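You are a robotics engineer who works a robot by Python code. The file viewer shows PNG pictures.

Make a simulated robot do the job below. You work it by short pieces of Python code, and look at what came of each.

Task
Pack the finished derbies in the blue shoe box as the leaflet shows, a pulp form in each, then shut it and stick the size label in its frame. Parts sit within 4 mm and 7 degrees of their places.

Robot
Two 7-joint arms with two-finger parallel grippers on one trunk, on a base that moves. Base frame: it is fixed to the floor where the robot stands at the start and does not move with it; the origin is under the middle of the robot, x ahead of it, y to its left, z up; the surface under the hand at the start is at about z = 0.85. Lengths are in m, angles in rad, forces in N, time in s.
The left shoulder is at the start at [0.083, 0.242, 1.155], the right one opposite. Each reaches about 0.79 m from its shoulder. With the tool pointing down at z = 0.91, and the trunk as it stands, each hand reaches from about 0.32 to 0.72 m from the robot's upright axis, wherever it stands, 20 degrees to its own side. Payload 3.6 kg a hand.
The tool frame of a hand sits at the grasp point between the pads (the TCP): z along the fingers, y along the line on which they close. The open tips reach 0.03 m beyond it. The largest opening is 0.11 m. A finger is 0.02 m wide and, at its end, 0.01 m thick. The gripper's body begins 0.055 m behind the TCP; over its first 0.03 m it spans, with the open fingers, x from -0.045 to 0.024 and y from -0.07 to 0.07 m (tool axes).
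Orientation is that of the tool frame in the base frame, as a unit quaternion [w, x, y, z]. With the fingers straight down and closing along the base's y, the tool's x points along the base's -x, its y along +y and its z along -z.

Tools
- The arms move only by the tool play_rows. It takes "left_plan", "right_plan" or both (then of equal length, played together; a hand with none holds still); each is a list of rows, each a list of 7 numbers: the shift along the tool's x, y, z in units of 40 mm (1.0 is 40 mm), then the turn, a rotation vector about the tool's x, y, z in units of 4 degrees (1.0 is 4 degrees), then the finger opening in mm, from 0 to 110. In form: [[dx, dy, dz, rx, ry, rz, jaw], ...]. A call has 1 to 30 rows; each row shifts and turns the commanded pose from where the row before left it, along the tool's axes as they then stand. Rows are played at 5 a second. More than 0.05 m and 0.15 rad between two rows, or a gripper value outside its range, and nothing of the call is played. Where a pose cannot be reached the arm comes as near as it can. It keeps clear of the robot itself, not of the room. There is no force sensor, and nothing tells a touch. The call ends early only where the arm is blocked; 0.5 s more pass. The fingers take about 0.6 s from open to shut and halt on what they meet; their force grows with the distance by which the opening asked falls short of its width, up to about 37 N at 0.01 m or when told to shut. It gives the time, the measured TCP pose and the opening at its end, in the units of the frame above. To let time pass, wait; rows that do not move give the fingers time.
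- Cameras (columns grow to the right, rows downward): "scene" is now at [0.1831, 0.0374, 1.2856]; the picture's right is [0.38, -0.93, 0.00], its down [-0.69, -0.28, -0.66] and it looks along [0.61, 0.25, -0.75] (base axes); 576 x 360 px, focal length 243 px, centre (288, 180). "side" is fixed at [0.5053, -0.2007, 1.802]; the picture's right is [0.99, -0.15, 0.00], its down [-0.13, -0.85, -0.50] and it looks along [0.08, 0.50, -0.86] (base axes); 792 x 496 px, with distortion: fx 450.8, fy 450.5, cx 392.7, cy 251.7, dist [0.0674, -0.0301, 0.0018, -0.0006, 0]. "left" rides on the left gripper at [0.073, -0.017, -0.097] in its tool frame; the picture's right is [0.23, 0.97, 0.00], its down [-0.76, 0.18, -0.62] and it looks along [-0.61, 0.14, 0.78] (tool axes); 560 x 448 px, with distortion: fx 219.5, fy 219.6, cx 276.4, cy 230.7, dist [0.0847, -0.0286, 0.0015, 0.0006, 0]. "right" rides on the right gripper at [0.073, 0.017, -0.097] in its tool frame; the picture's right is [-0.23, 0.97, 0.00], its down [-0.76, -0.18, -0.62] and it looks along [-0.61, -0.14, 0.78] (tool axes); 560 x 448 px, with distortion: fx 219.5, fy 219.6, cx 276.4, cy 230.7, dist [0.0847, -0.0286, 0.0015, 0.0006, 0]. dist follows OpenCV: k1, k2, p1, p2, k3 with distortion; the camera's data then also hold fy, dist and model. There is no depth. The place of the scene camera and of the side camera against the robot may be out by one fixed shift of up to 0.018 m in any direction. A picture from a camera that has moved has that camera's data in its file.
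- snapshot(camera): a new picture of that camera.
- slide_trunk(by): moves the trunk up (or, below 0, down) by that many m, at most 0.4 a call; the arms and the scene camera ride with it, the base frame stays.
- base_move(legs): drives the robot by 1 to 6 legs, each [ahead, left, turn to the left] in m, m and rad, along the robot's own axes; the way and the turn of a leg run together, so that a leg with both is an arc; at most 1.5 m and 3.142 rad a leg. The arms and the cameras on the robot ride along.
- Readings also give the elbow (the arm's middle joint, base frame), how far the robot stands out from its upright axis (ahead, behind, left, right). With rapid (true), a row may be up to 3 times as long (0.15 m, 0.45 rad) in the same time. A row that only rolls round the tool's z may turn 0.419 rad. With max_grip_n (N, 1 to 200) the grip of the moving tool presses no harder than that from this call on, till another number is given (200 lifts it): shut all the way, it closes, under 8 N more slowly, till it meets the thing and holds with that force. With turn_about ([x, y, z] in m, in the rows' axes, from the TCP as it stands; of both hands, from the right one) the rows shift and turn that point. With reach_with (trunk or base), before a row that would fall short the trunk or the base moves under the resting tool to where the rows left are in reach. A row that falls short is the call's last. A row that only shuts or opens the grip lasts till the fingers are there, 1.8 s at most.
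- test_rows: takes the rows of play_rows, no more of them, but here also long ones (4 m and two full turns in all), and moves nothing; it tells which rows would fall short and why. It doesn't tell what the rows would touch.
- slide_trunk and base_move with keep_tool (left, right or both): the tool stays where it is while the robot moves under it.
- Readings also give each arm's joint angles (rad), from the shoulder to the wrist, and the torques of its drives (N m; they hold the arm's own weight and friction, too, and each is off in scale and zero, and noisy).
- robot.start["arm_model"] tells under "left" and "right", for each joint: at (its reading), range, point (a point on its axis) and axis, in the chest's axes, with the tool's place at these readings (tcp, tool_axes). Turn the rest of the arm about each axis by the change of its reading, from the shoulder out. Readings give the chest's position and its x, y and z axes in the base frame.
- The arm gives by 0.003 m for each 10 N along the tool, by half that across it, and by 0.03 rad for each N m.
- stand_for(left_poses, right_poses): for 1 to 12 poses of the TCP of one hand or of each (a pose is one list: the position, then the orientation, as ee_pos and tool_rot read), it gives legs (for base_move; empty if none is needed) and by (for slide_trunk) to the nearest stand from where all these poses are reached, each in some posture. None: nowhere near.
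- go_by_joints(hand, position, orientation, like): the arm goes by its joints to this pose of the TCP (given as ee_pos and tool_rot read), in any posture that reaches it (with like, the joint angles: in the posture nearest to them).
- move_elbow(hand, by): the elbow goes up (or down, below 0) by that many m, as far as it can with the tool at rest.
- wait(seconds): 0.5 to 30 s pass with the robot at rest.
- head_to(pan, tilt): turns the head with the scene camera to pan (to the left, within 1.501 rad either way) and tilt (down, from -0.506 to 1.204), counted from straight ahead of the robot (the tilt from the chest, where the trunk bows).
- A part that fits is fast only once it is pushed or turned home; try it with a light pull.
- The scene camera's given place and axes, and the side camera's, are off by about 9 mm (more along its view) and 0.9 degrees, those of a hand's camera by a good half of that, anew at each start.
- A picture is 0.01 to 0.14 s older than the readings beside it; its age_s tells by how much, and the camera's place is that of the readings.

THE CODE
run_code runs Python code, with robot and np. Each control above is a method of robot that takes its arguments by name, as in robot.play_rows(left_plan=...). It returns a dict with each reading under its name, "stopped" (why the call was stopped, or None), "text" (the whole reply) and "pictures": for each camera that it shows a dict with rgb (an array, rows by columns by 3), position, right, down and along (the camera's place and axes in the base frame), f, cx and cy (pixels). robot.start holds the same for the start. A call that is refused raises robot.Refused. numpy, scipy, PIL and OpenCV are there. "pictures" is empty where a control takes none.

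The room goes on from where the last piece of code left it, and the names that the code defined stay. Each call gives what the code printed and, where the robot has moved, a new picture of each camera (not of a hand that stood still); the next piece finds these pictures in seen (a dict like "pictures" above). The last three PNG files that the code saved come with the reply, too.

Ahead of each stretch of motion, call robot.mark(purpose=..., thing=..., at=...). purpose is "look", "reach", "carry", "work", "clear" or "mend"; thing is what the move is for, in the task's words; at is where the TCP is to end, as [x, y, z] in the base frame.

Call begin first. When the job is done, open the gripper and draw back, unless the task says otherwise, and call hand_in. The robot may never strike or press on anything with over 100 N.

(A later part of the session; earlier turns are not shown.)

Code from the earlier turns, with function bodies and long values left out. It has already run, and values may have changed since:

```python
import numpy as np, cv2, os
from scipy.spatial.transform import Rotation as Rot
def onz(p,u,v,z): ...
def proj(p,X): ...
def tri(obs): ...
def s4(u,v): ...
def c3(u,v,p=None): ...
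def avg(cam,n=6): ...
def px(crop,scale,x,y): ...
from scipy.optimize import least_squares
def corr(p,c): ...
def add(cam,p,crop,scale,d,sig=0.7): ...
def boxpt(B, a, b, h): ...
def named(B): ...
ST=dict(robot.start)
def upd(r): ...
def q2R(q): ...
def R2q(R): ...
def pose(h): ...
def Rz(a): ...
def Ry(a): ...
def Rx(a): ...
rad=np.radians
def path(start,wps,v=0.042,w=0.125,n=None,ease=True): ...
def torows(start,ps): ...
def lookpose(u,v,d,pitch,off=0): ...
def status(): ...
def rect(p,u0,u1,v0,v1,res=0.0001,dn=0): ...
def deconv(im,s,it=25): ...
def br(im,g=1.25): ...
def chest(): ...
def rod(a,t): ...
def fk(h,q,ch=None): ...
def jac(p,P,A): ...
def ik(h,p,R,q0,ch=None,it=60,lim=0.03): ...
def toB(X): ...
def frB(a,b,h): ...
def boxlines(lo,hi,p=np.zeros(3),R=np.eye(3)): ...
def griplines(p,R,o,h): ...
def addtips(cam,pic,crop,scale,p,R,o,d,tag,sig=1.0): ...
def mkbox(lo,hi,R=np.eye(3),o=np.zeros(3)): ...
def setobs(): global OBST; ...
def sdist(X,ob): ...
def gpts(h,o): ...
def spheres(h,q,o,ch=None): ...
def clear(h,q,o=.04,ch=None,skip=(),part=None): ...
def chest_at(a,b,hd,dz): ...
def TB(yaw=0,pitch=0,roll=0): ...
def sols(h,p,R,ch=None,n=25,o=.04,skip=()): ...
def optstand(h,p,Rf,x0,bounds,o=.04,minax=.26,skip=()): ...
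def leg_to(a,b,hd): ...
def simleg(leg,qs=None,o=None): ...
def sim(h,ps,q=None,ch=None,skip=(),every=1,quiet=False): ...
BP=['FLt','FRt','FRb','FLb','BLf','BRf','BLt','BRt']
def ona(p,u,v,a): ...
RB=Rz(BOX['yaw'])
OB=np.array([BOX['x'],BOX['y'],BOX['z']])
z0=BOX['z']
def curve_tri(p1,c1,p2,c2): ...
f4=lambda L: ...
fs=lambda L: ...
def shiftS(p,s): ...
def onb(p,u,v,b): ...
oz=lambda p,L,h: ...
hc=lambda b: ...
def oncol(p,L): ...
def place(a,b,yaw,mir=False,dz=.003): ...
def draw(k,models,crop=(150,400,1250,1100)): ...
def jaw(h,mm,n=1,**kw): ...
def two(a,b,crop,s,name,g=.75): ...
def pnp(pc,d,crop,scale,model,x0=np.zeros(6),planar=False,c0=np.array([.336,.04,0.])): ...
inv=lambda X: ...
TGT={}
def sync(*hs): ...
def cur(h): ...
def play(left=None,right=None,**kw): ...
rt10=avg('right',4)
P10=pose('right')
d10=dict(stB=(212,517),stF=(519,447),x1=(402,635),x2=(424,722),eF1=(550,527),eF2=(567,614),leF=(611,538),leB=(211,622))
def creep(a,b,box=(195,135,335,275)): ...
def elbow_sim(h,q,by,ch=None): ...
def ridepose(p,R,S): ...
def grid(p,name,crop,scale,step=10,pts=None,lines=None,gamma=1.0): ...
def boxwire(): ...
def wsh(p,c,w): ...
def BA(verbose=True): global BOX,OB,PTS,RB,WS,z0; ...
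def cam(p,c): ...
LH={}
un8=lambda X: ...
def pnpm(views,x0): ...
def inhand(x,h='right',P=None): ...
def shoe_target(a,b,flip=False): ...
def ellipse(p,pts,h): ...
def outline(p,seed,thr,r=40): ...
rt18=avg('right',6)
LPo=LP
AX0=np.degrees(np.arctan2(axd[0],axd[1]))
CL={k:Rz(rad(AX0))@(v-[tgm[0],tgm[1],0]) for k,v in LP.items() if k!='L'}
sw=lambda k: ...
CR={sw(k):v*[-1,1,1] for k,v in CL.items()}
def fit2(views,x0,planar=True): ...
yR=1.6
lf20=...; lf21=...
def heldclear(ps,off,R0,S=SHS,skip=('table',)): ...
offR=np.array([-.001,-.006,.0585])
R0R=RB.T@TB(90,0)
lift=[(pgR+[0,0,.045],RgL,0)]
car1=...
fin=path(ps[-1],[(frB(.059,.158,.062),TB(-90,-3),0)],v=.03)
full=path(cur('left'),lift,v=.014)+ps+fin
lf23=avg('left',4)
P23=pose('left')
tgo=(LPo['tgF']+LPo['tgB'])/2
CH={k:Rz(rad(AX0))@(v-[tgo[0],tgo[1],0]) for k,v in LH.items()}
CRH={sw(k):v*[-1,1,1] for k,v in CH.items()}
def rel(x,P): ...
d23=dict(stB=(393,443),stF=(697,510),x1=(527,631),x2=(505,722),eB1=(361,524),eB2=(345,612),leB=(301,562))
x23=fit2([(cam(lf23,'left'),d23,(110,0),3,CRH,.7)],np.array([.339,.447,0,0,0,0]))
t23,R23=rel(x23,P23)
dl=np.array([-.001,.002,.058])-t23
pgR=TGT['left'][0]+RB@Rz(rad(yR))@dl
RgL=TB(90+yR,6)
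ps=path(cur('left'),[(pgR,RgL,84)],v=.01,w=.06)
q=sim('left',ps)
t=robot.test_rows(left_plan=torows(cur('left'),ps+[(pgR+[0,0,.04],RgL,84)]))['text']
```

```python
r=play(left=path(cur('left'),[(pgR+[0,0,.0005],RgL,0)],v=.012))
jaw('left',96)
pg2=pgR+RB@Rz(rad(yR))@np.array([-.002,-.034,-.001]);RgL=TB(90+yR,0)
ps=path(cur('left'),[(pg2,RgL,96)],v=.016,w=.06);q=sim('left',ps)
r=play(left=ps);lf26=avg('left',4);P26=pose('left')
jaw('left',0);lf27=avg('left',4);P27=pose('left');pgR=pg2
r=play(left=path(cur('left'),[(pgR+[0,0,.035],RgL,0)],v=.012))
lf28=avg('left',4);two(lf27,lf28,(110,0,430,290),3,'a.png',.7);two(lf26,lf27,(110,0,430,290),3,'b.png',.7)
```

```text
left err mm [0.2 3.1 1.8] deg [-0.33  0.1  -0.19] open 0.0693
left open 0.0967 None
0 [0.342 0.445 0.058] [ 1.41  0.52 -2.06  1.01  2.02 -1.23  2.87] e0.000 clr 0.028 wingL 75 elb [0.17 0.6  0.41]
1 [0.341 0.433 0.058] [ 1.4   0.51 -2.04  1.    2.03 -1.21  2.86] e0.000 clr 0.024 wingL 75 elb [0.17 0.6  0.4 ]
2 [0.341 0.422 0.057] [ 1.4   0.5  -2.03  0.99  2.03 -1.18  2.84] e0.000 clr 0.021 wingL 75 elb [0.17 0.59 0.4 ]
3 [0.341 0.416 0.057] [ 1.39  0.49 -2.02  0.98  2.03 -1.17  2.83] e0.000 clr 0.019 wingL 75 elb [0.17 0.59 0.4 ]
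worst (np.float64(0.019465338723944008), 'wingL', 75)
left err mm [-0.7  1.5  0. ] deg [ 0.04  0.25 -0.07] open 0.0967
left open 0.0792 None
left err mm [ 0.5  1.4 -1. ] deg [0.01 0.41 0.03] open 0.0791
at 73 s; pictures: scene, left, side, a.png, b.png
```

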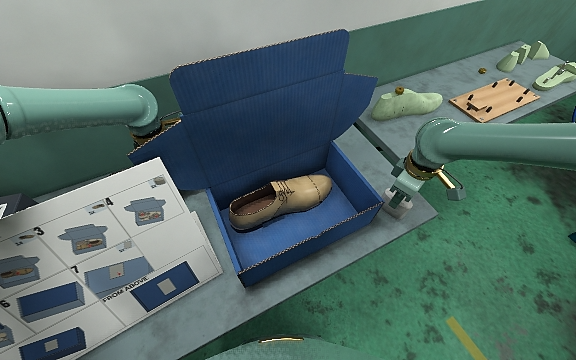

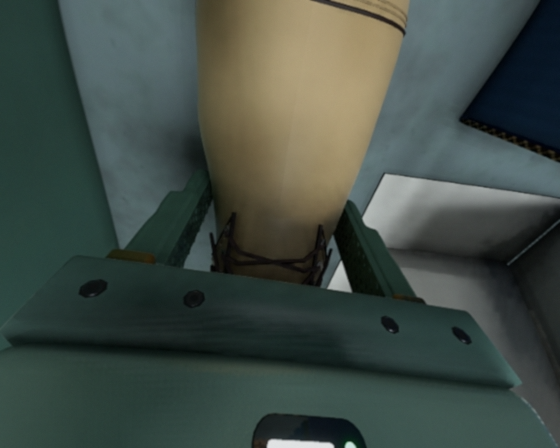

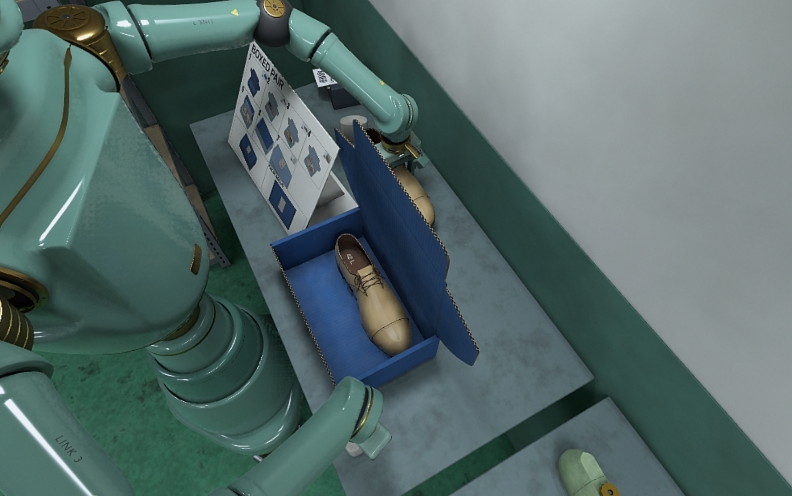

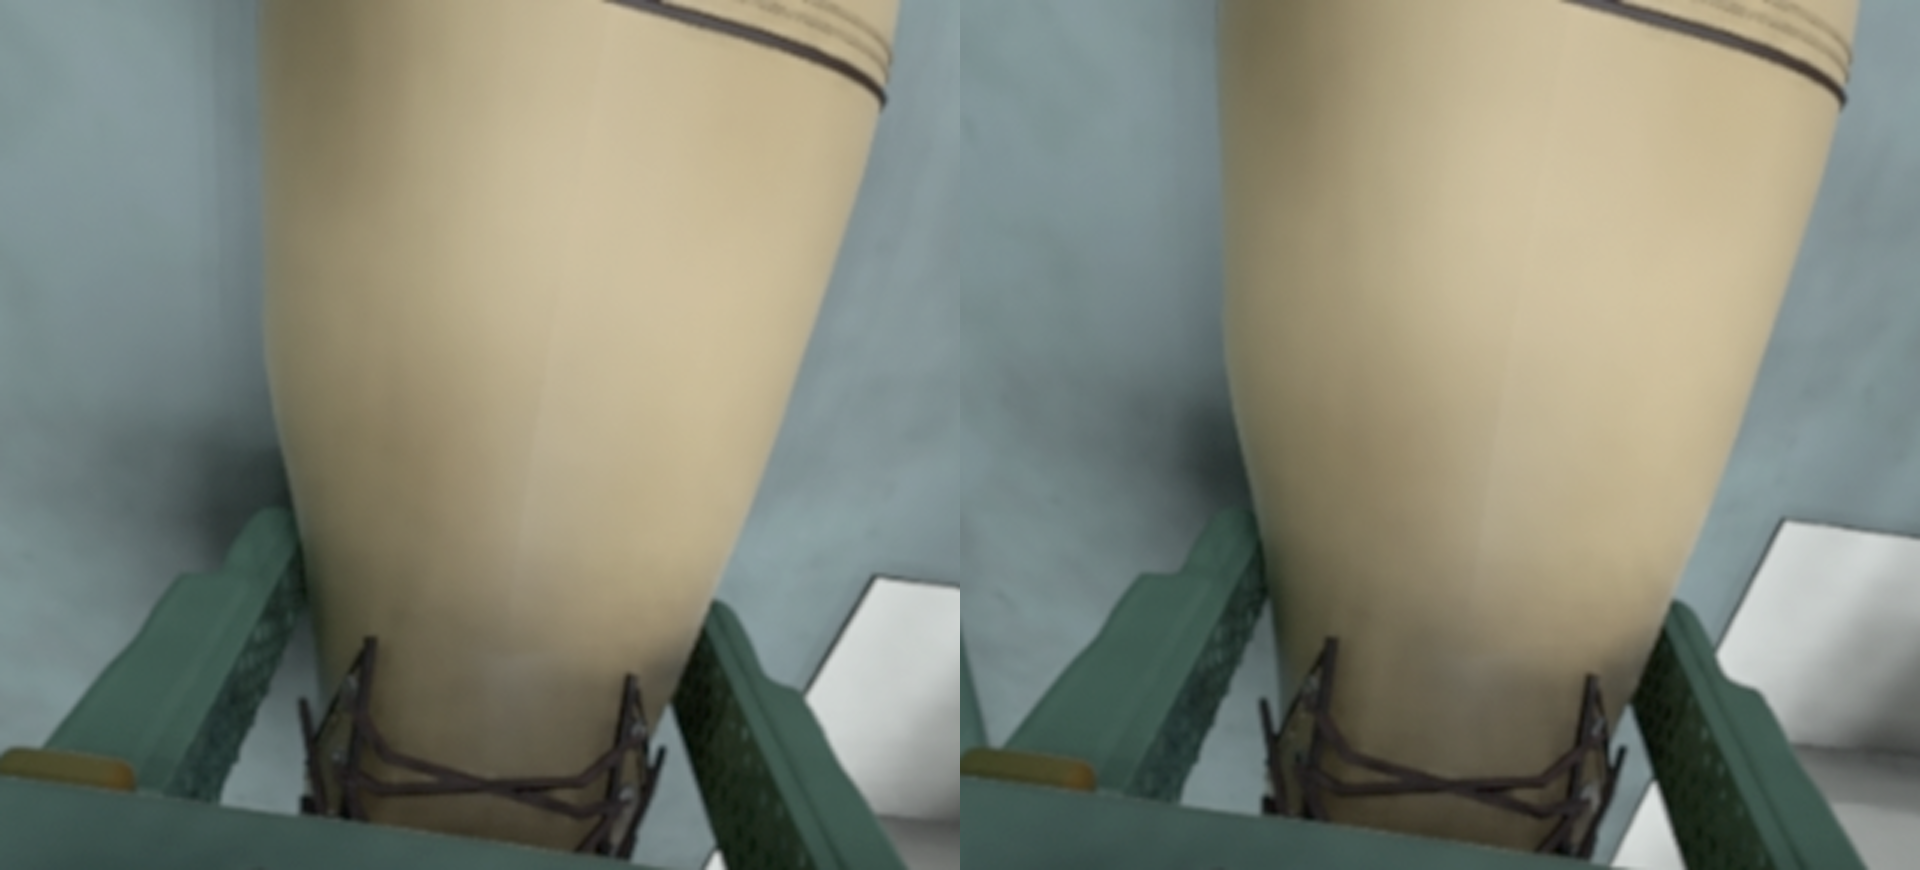

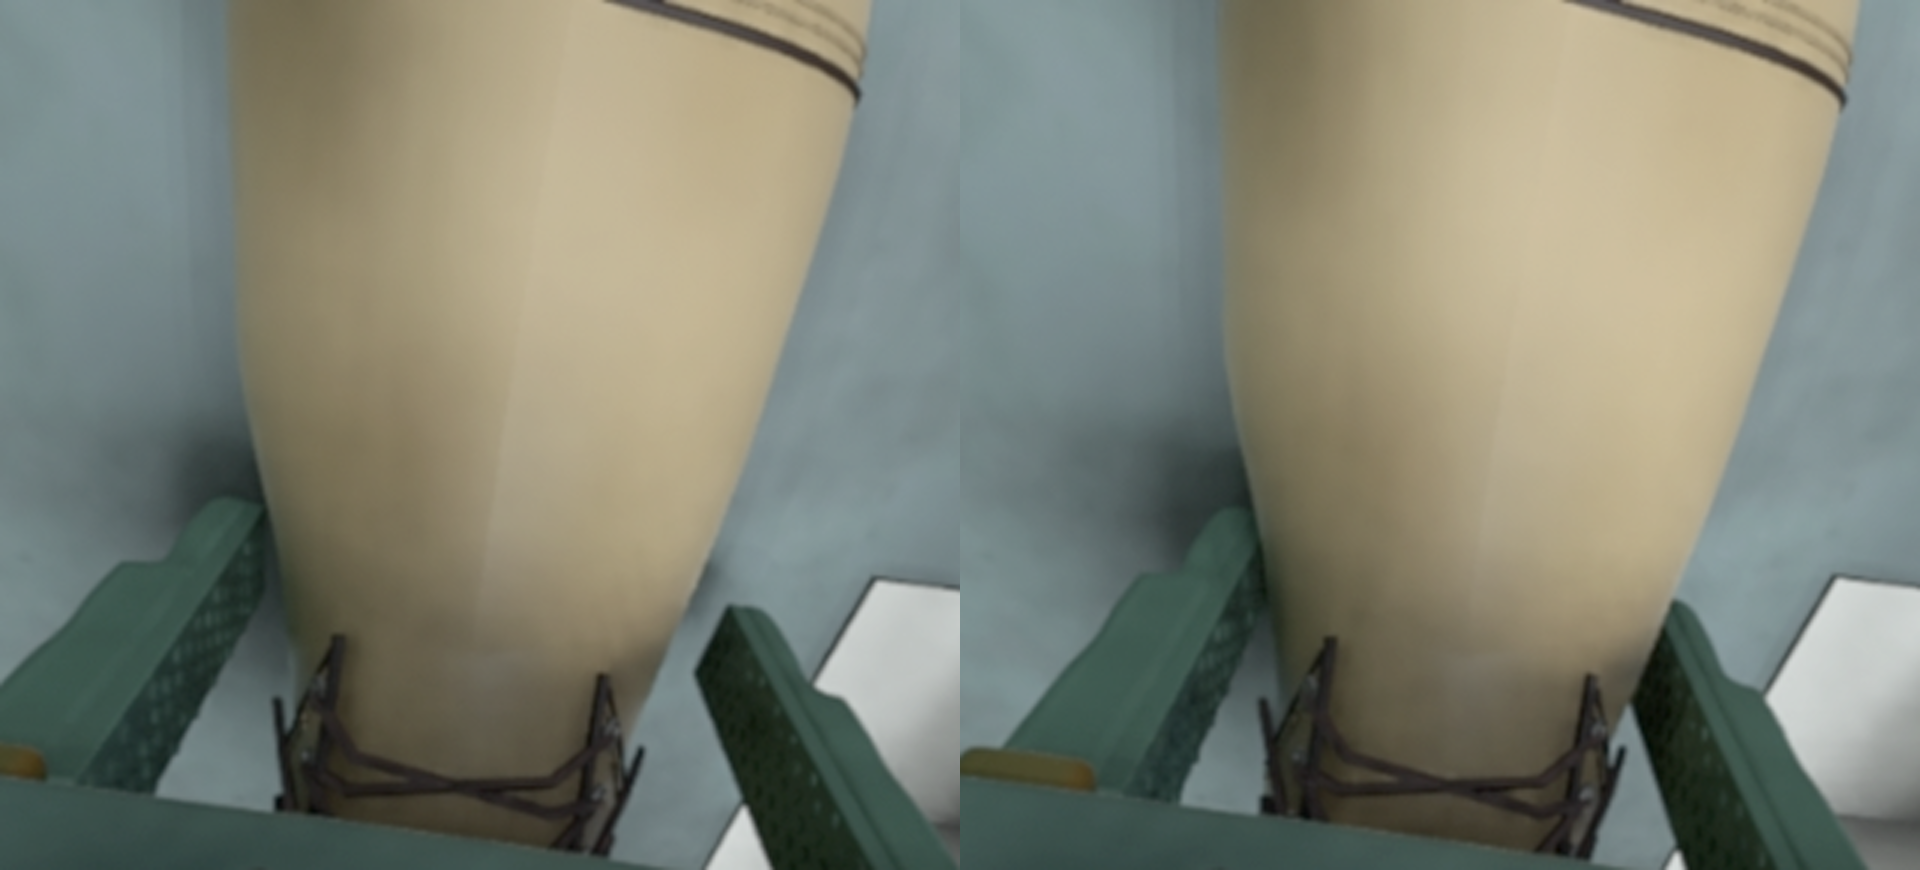

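```python
offR=np.array([-.002,-.032,.057])
car1=[(frB(.34,.435,.23),TB(90,0),0),(frB(.33,.51,.385),TB(82,-3),0),(frB(.255,.57,.42),TB(42,0),0),(frB(.125,.54,.42),TB(-16,0),0),(frB(.05,.40,.39),TB(-66,0),0),(frB(.055,.22,.29),TB(-88,0),0),(frB(.060,.177,.20),TB(-90,0),0)]
ps=path(cur('left'),car1,v=.034,w=.11);hc_=heldclear(ps[:-3],offR,R0R);print(len(ps),min(hc_),np.argmin([a for a,b in hc_]))
q=sim('left',[(a,b,80) for a,b,c in ps],every=6)
t=robot.test_rows(left_plan=torows(cur('left'),ps[1::2]+ps[-1:]))['text'];print(t)
if 'every row' in t and min(hc_)[0]>.025:
    robot.mark(purpose='carry',thing='right derby',at=frB(.061,.177,.06).tolist())
    r=play(left=ps[:18]);print(ST['left_opening'],clear('left',ST['left_joint angles'],.08))
    if ST['left_opening']>.076 and not r['stopped']: r=play(left=ps[18:])
    status()
    lf29=avg('left',4);sc29=avg('scene',6);sd29=avg('side',6);P29=pose('left');two(lf28,lf29,(110,0,430,290),3,'a.png',.7)
    grid(sc29,'b.png',(180,100,420,310),7,0,gamma=.6);grid(sd29,'c.png',(250,170,450,420),6,0,gamma=.6)
```

```text
43 (0.03, 'lid') 29
0 [0.341 0.417 0.109] [ 1.53  0.56 -2.06  1.14  2.07 -1.24  2.92] e0.000 clr 0.040 wingL 76 elb [0.18 0.61 0.44]
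6 [0.339 0.463 0.306] [ 2.01  0.78 -2.14  1.44  2.37 -1.57  2.94] e0.000 clr 0.067 wingL 19 elb [0.16 0.68 0.55]
12 [0.297 0.545 0.41 ] [ 2.29  1.05 -2.09  1.65  2.55 -1.96  2.66] e0.000 clr 0.127 leaf 23 elb [0.11 0.77 0.58]
18 [0.214 0.574 0.42 ] [ 2.4   1.27 -2.02  2.01  2.65 -2.17  2.32] e0.000 clr 0.112 wingL 11 elb [0.07 0.82 0.55]
24 [0.128 0.543 0.42 ] [ 2.4   1.28 -1.91  2.31  2.75 -2.15  1.96] e0.000 clr 0.126 wingL 10 elb [0.07 0.82 0.55]
30 [0.071 0.451 0.404] [ 2.2   0.95 -1.71  2.4   2.64 -1.88  1.55] e0.000 clr 0.120 wingL 22 elb [0.12 0.74 0.59]
36 [0.047 0.288 0.341] [ 1.88  0.37 -1.64  2.07  2.34 -1.78  1.27] e0.000 clr 0.107 lid 48 elb [0.17 0.55 0.55]
42 [0.06  0.177 0.2  ] [ 1.49  0.04 -1.7   1.57  1.97 -1.72  0.92] e0.000 clr 0.049 lid 72 elb [0.14 0.45 0.43]
worst (np.float64(0.039844739686787034), 'wingL', 76)
every row is in reach
left err mm [1.2 0.5 0.6] deg [ 0.25 -0.26 -0.31] open 0.0786
0.0786 (np.float64(0.11653711276380033), 'wingL', 11)
left err mm [ 0.2  0.6 -1.1] deg [ 0.07  0.09 -0.03] open 0.0786
left [0.4436 0.2041 1.0498] open 0.0786 q [ 1.44  0.05 -1.65  1.58  1.95 -1.8   0.96] elbow [0.4303, 0.4943, 1.2691]
right [ 0.4746 -0.051   0.9308] open 0.0307 q [ 1.41  0.89 -1.94  1.63  1.73 -1.24  0.39] elbow [0.2712, -0.1913, 1.2699]
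t 82.2 base [0.0646, 0.2954, -0.085] trunk [-0.441, 0.322] chest [0.0845, 0.2941, 1.3276] [0.9946, -0.0896, -0.0518]
at 82 s; pictures: scene, left, side, a.png, b.png, c.png
```

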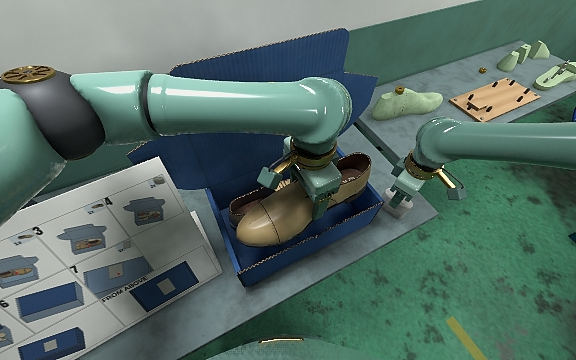

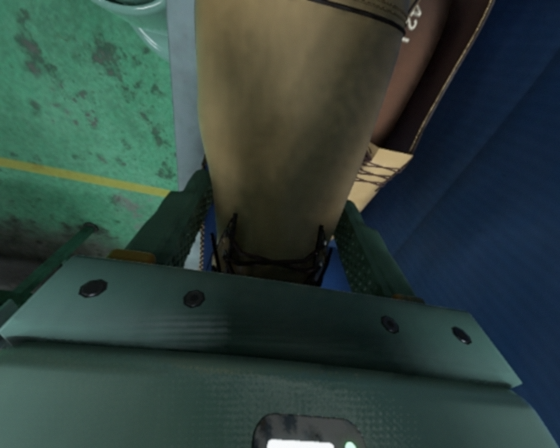

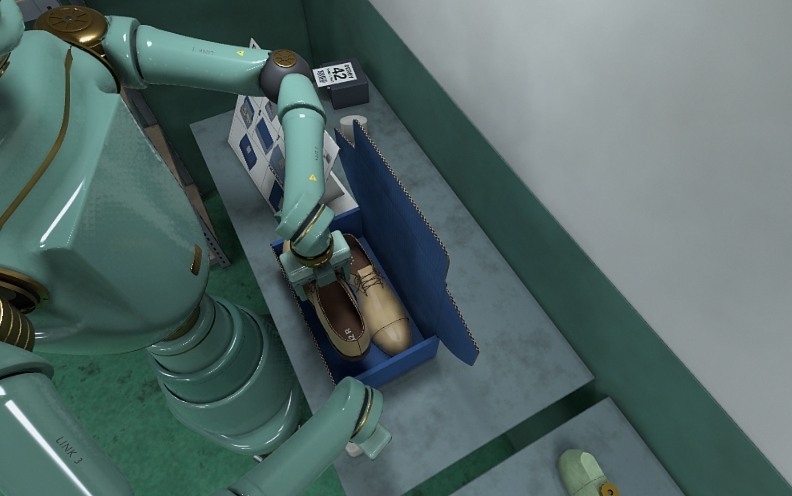

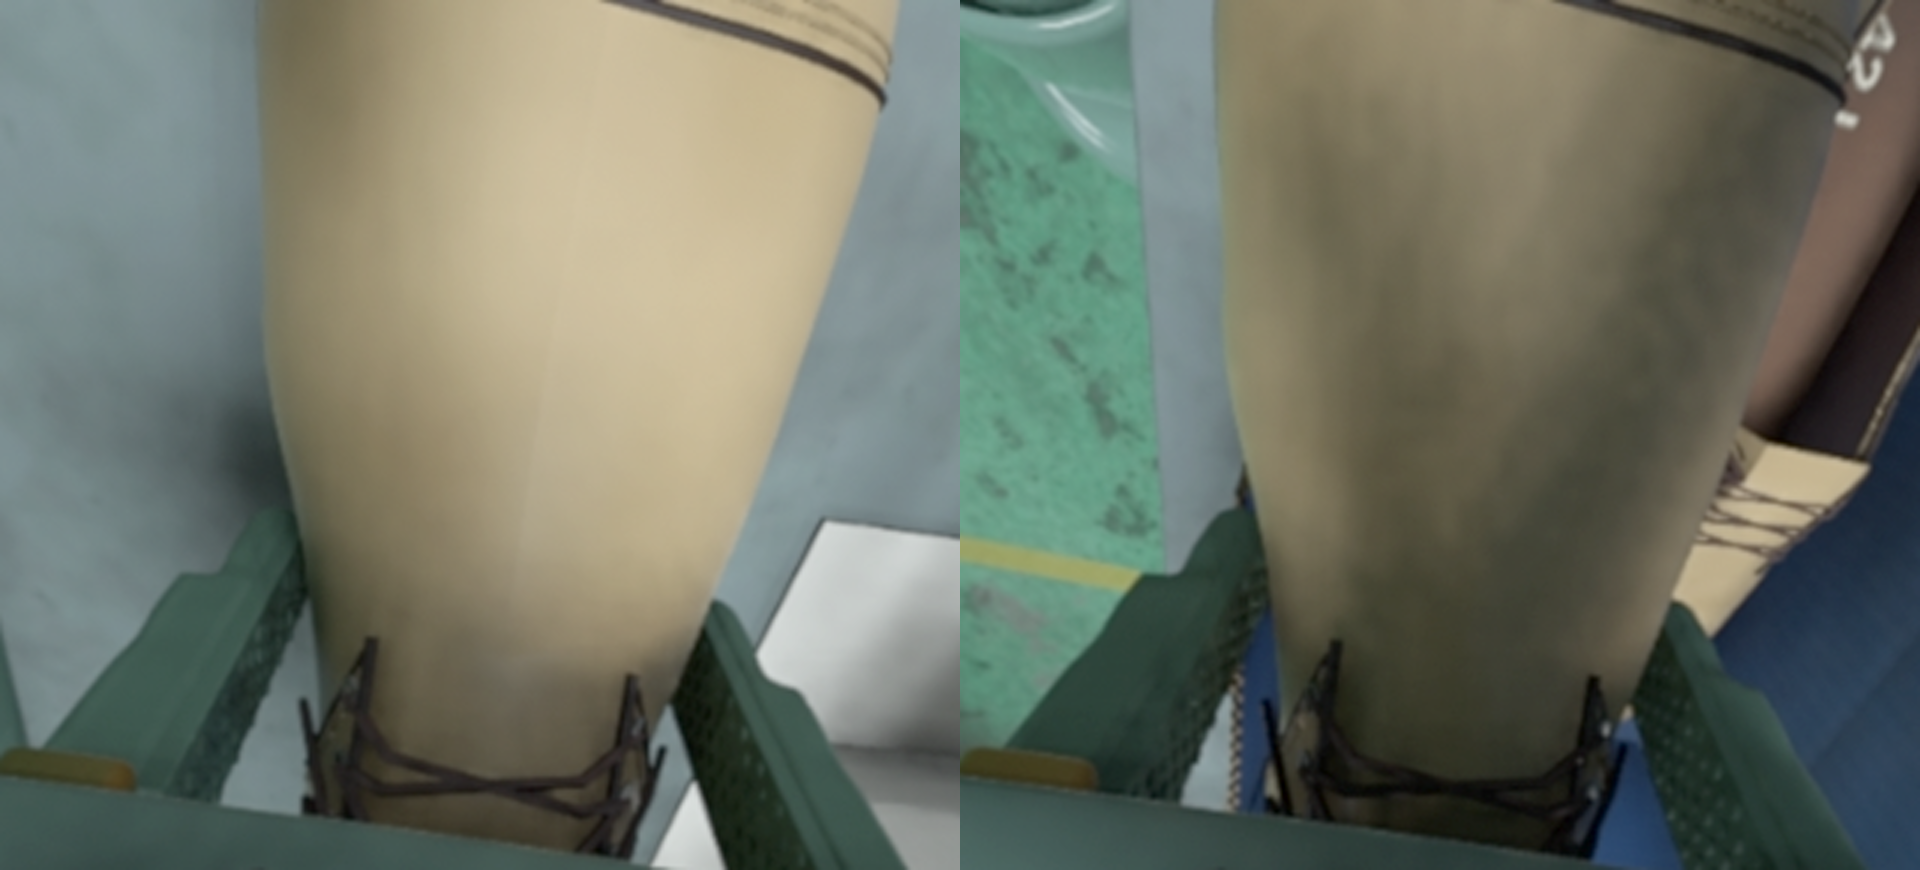

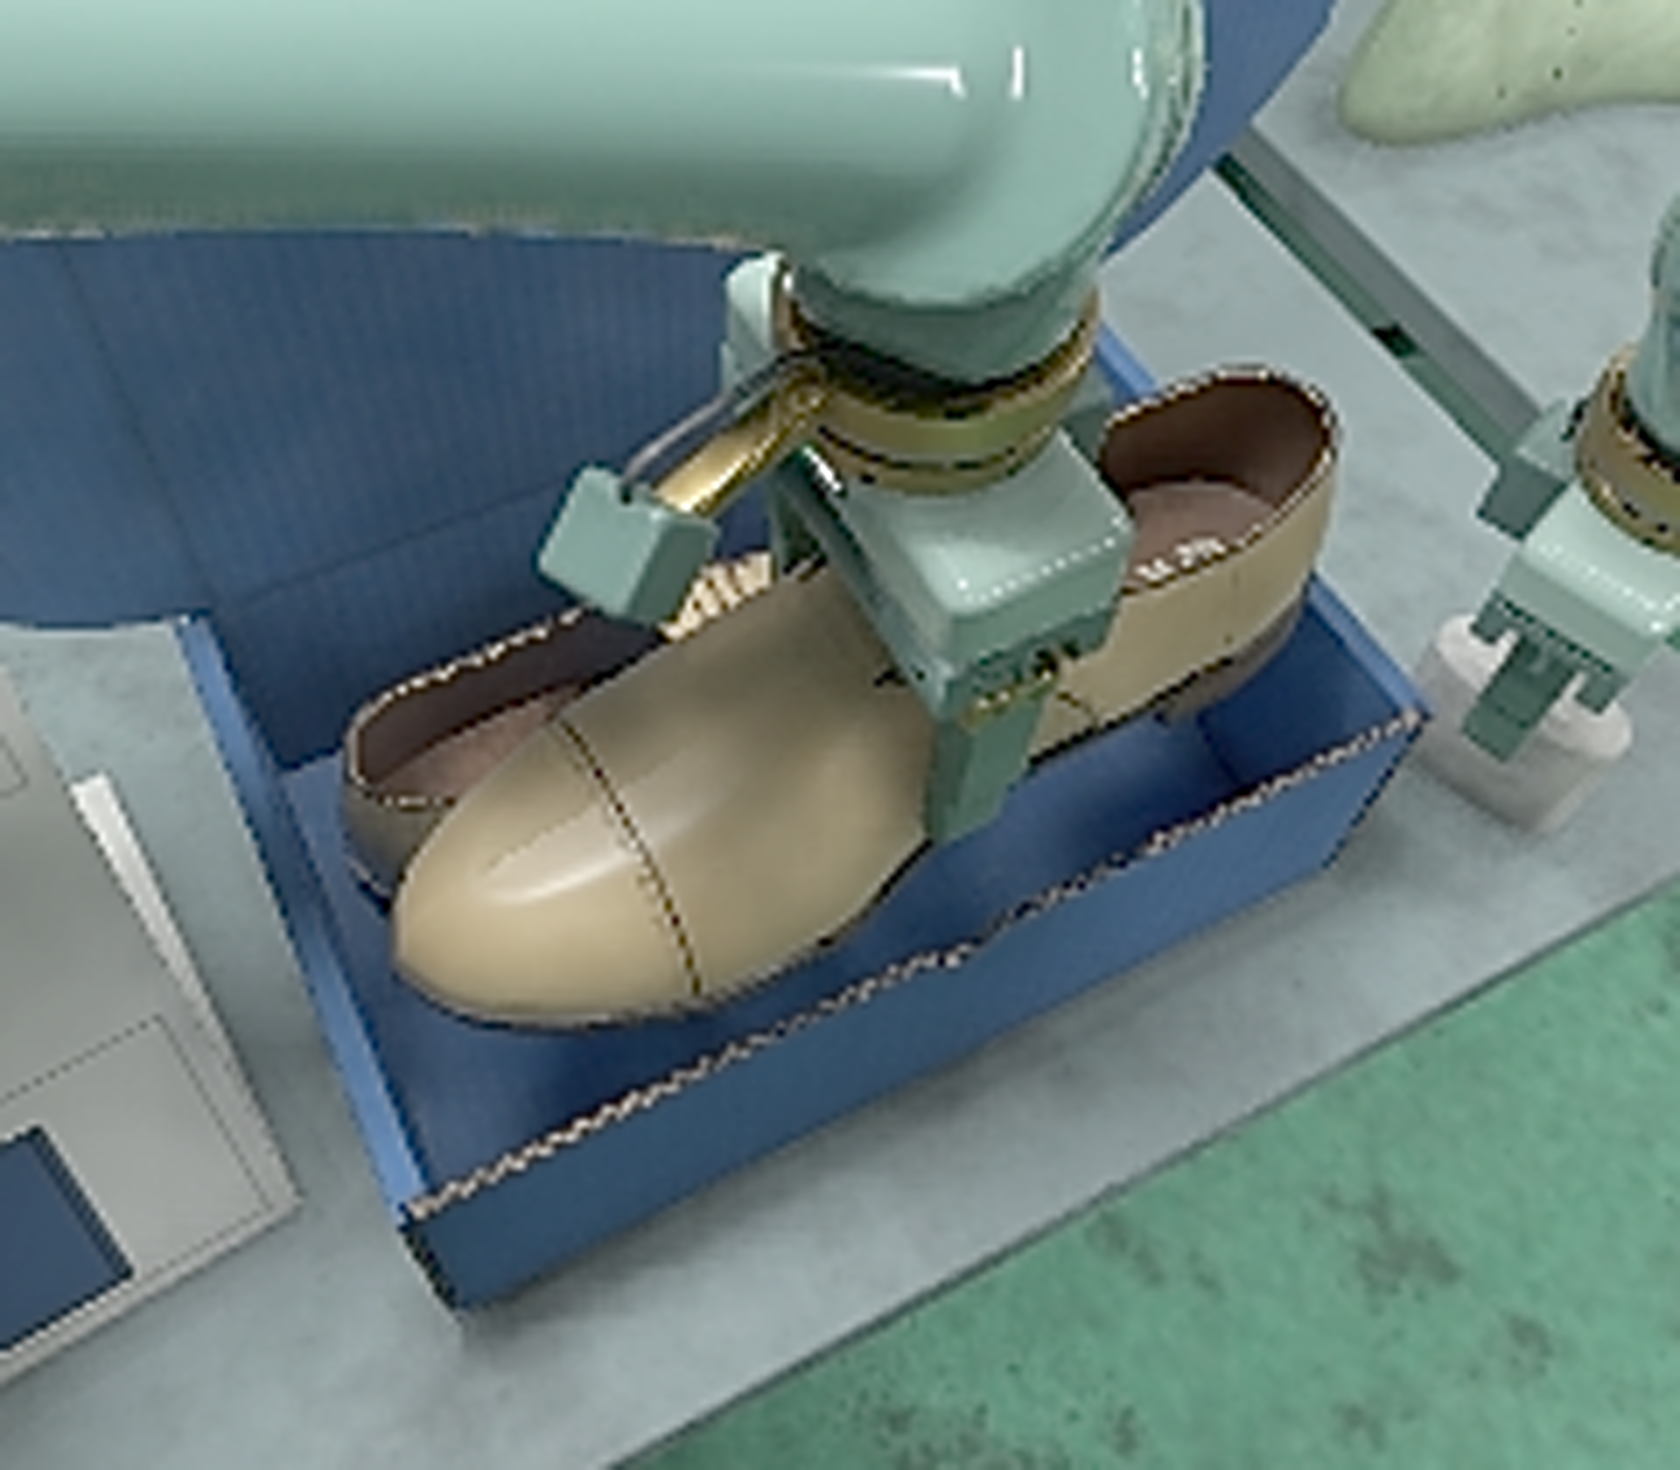

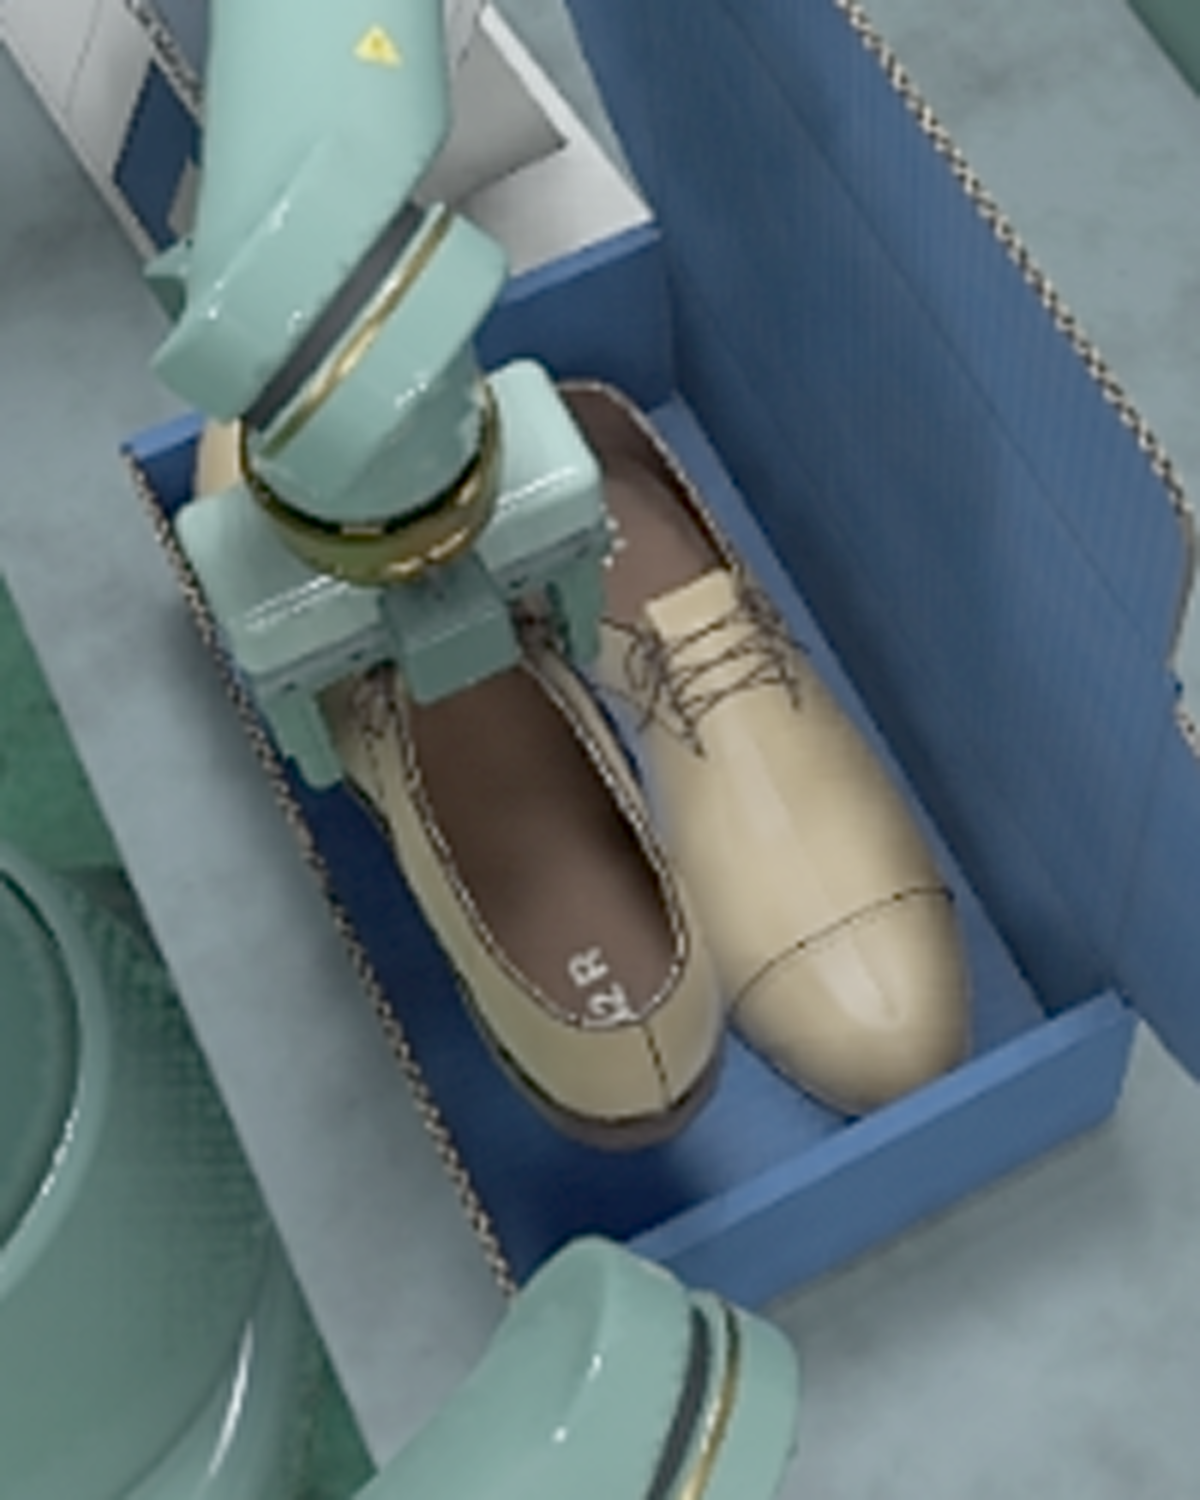

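```python
d29=dict(stB=(376,641),stF=(633,677),leB=(305,701),leF=(663,744),x1=(490,787))
va=(cam(lf29,'left'),d29,(110,0),3,CR,.8);vb=(cam(sd29,'side'),dict(heel=(645,1023)),(250,170),6,CR,.6);vc=(cam(sc29,'scene'),dict(toe=(395,965),stB=(875,685)),(180,100),7,CR,.7)
xi=np.array([.058,.145,.143,0,0,np.pi])
def fit3(views,x0):
    R0=Rz(x0[5])
    def T(x,M): return M@(Rot.from_rotvec(x[3:]).as_matrix()@R0).T+x[:3]
    def f(x): return np.concatenate([((proj(pc,OB+T(x,np.array([M[k] for k in d]))@RB.T)-[px(cr,s,*d[k]) for k in d])/sg).ravel() for pc,d,cr,s,M,sg in views])
    res=least_squares(f,np.r_[x0[:3],0,0,0],loss='soft_l1',x_scale=.001);print('pos',res.x[:3].round(4),'rot',np.degrees(res.x[3:]).round(2),'res',res.fun.round(1))
    return res.x[:3],Rot.from_rotvec(res.x[3:]).as_matrix()@R0
fit3([va],xi);oR,QR=fit3([va,vb,vc],xi)
print('TCP',toB(P29[0]),'in shoe',(toB(P29[0])-oR)@QR)
# the left shoe as it lies, for reference
dL18=dict(stB=(632,668),stF=(791,629),x1=(724,728),x2=(741,783),x3=(756,830),tgB=(711,919),tgF=(830,891),leF=(874,707),leB=(617,770),heel=(869,1164))
xL=fit2([(cam(rt18,'right'),dL18,(100,0),5,CL,.7),(cam(sd29,'side'),dict(tgF=(645,601),tgB=(727,570),stF=(702,756),stB=(799,708),leF=(638,731)),(250,170),6,CL,.6)],np.array([.157,.21,.003,0,0,0]))
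```

```text
pos [0.0579 0.1478 0.1374] rot [3.47 2.01 3.22] res [-1.6  2.6  0.2 -0.2  0.1 -0.6 -0.4  1.4  1.8 -8.2]
pos [0.0578 0.1461 0.1381] rot [2.12 1.69 2.31] res [-0.9  0.7  0.2 -0.3 -0.4 -0.9 -1.2  3.1  1.6 -8.9  1.3 -0.8 -0.2 -1.1  1.6 -1. ]
TCP [0.0604 0.1775 0.1989] in shoe [-0.0022 -0.0335  0.0597]
pos [0.1568 0.2105 0.003 ] rot [ 0.    0.   -0.13] rms 0.74
at 82 s; pictures: none, as the robot has not moved
```

```python
d29.pop('x1')
oR,QR=fit3([va,vb,vc],xi)
xp=fit2([va,vb,vc],np.array([.058,.145,.1405,0,0,np.pi]))
d26=dict(stB=(339,636),stF=(604,675),leB=(277,699),leF=(641,748))
x26=fit2([(cam(lf26,'left'),d26,(110,0),3,CR,.8)],np.array([.342,.449,0,0,0,0]));rel(x26,P26)
print('TCP in shoe',(toB(P29[0])-oR)@QR)
def rim(p,pts,h): return np.array([toB(onz(p,*a,z0+h)) for a in pts])
print('front wall top seen by the left camera',rim(cam(lf29,'left'),[px((110,0),3,*a) for a in[(284,480),(275,700),(275,800)]],.1135))
print('L tongue by left cam',toB(onz(cam(lf29,'left'),*px((110,0),3,907,464),z0+.1065)),Rz(xL[5])@CL['tgB']+xL[:3])
```

```text
pos [0.057  0.1463 0.1375] rot [2.22 2.46 2.29] res [-0.   0.4  0.5 -1.5 -0.3 -1.2 -1.6  1.5  1.5 -0.6 -0.2 -0.7  1.4 -1. ]
pos [0.0597 0.1442 0.1405] rot [  0.     0.   182.34] rms 2.23
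pos [0.3458 0.4505 0.    ] rot [0.   0.   3.96] rms 1.48
TCP in shoe [-0.0075 -0.0321  0.0573] tool rot [ 0.13  0.22 -2.43]
TCP in shoe [-0.0021 -0.0335  0.0602]
front wall top seen by the left camera [[0.0031 0.1687 0.1135]
 [0.0019 0.0898 0.1135]
 [0.0031 0.0387 0.1135]]
L tongue by left cam [0.1694 0.2075 0.1065] [0.1719 0.2109 0.1066]
at 82 s; pictures: none, as the robot has not moved
```

```python
RtR=TB(-92.3,0)
ps=path(cur('left'),[(frB(.0645,.1765,.15),RtR,0),(frB(.0635,.1765,.075),RtR,0)],v=.025)
t=robot.test_rows(left_plan=torows(cur('left'),ps))['text'];print(t)
r=play(left=ps);status();print(clear('left',ST['left_joint angles'],.08,part='arm'))
lf30=avg('left',4);sc30=avg('scene',6);sd30=avg('side',6);P30=pose('left')
tpR=[frB(*(Rz(np.pi)@CR[k]+[.060,.1445,.017])) for k in('heel','toe','stF','stB','leF','leB')]
grid(cam(sc30,'scene'),'b.png',(190,130,400,300),8,0,gamma=.6,pts=tpR+[PTS[k] for k in BP]);grid(cam(sd30,'side'),'c.png',(260,210,450,410),7,0,gamma=.6,pts=tpR+[PTS[k] for k in BP])
```

```text
every row is in reach
left err mm [-2.   1.3 -0.2] deg [ 0.07  0.09 -0.11] open 0.0786
left [0.4448 0.2054 0.9257] open 0.0786 q [ 1.18  0.01 -1.71  1.36  1.64 -1.61  0.72] elbow [0.4029, 0.4805, 1.1904]
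right [ 0.4746 -0.051   0.9309] open 0.0307 q [ 1.41  0.89 -1.94  1.63  1.73 -1.24  0.39] elbow [0.2712, -0.1913, 1.2699]
t 84.2 base [0.0646, 0.2954, -0.085] trunk [-0.441, 0.322] chest [0.0845, 0.2942, 1.3276] [0.9946, -0.0896, -0.0518]
(np.float64(0.04786898319572463), 'wingL', 10)
at 84 s; pictures: scene, left, side, b.png, c.png
```

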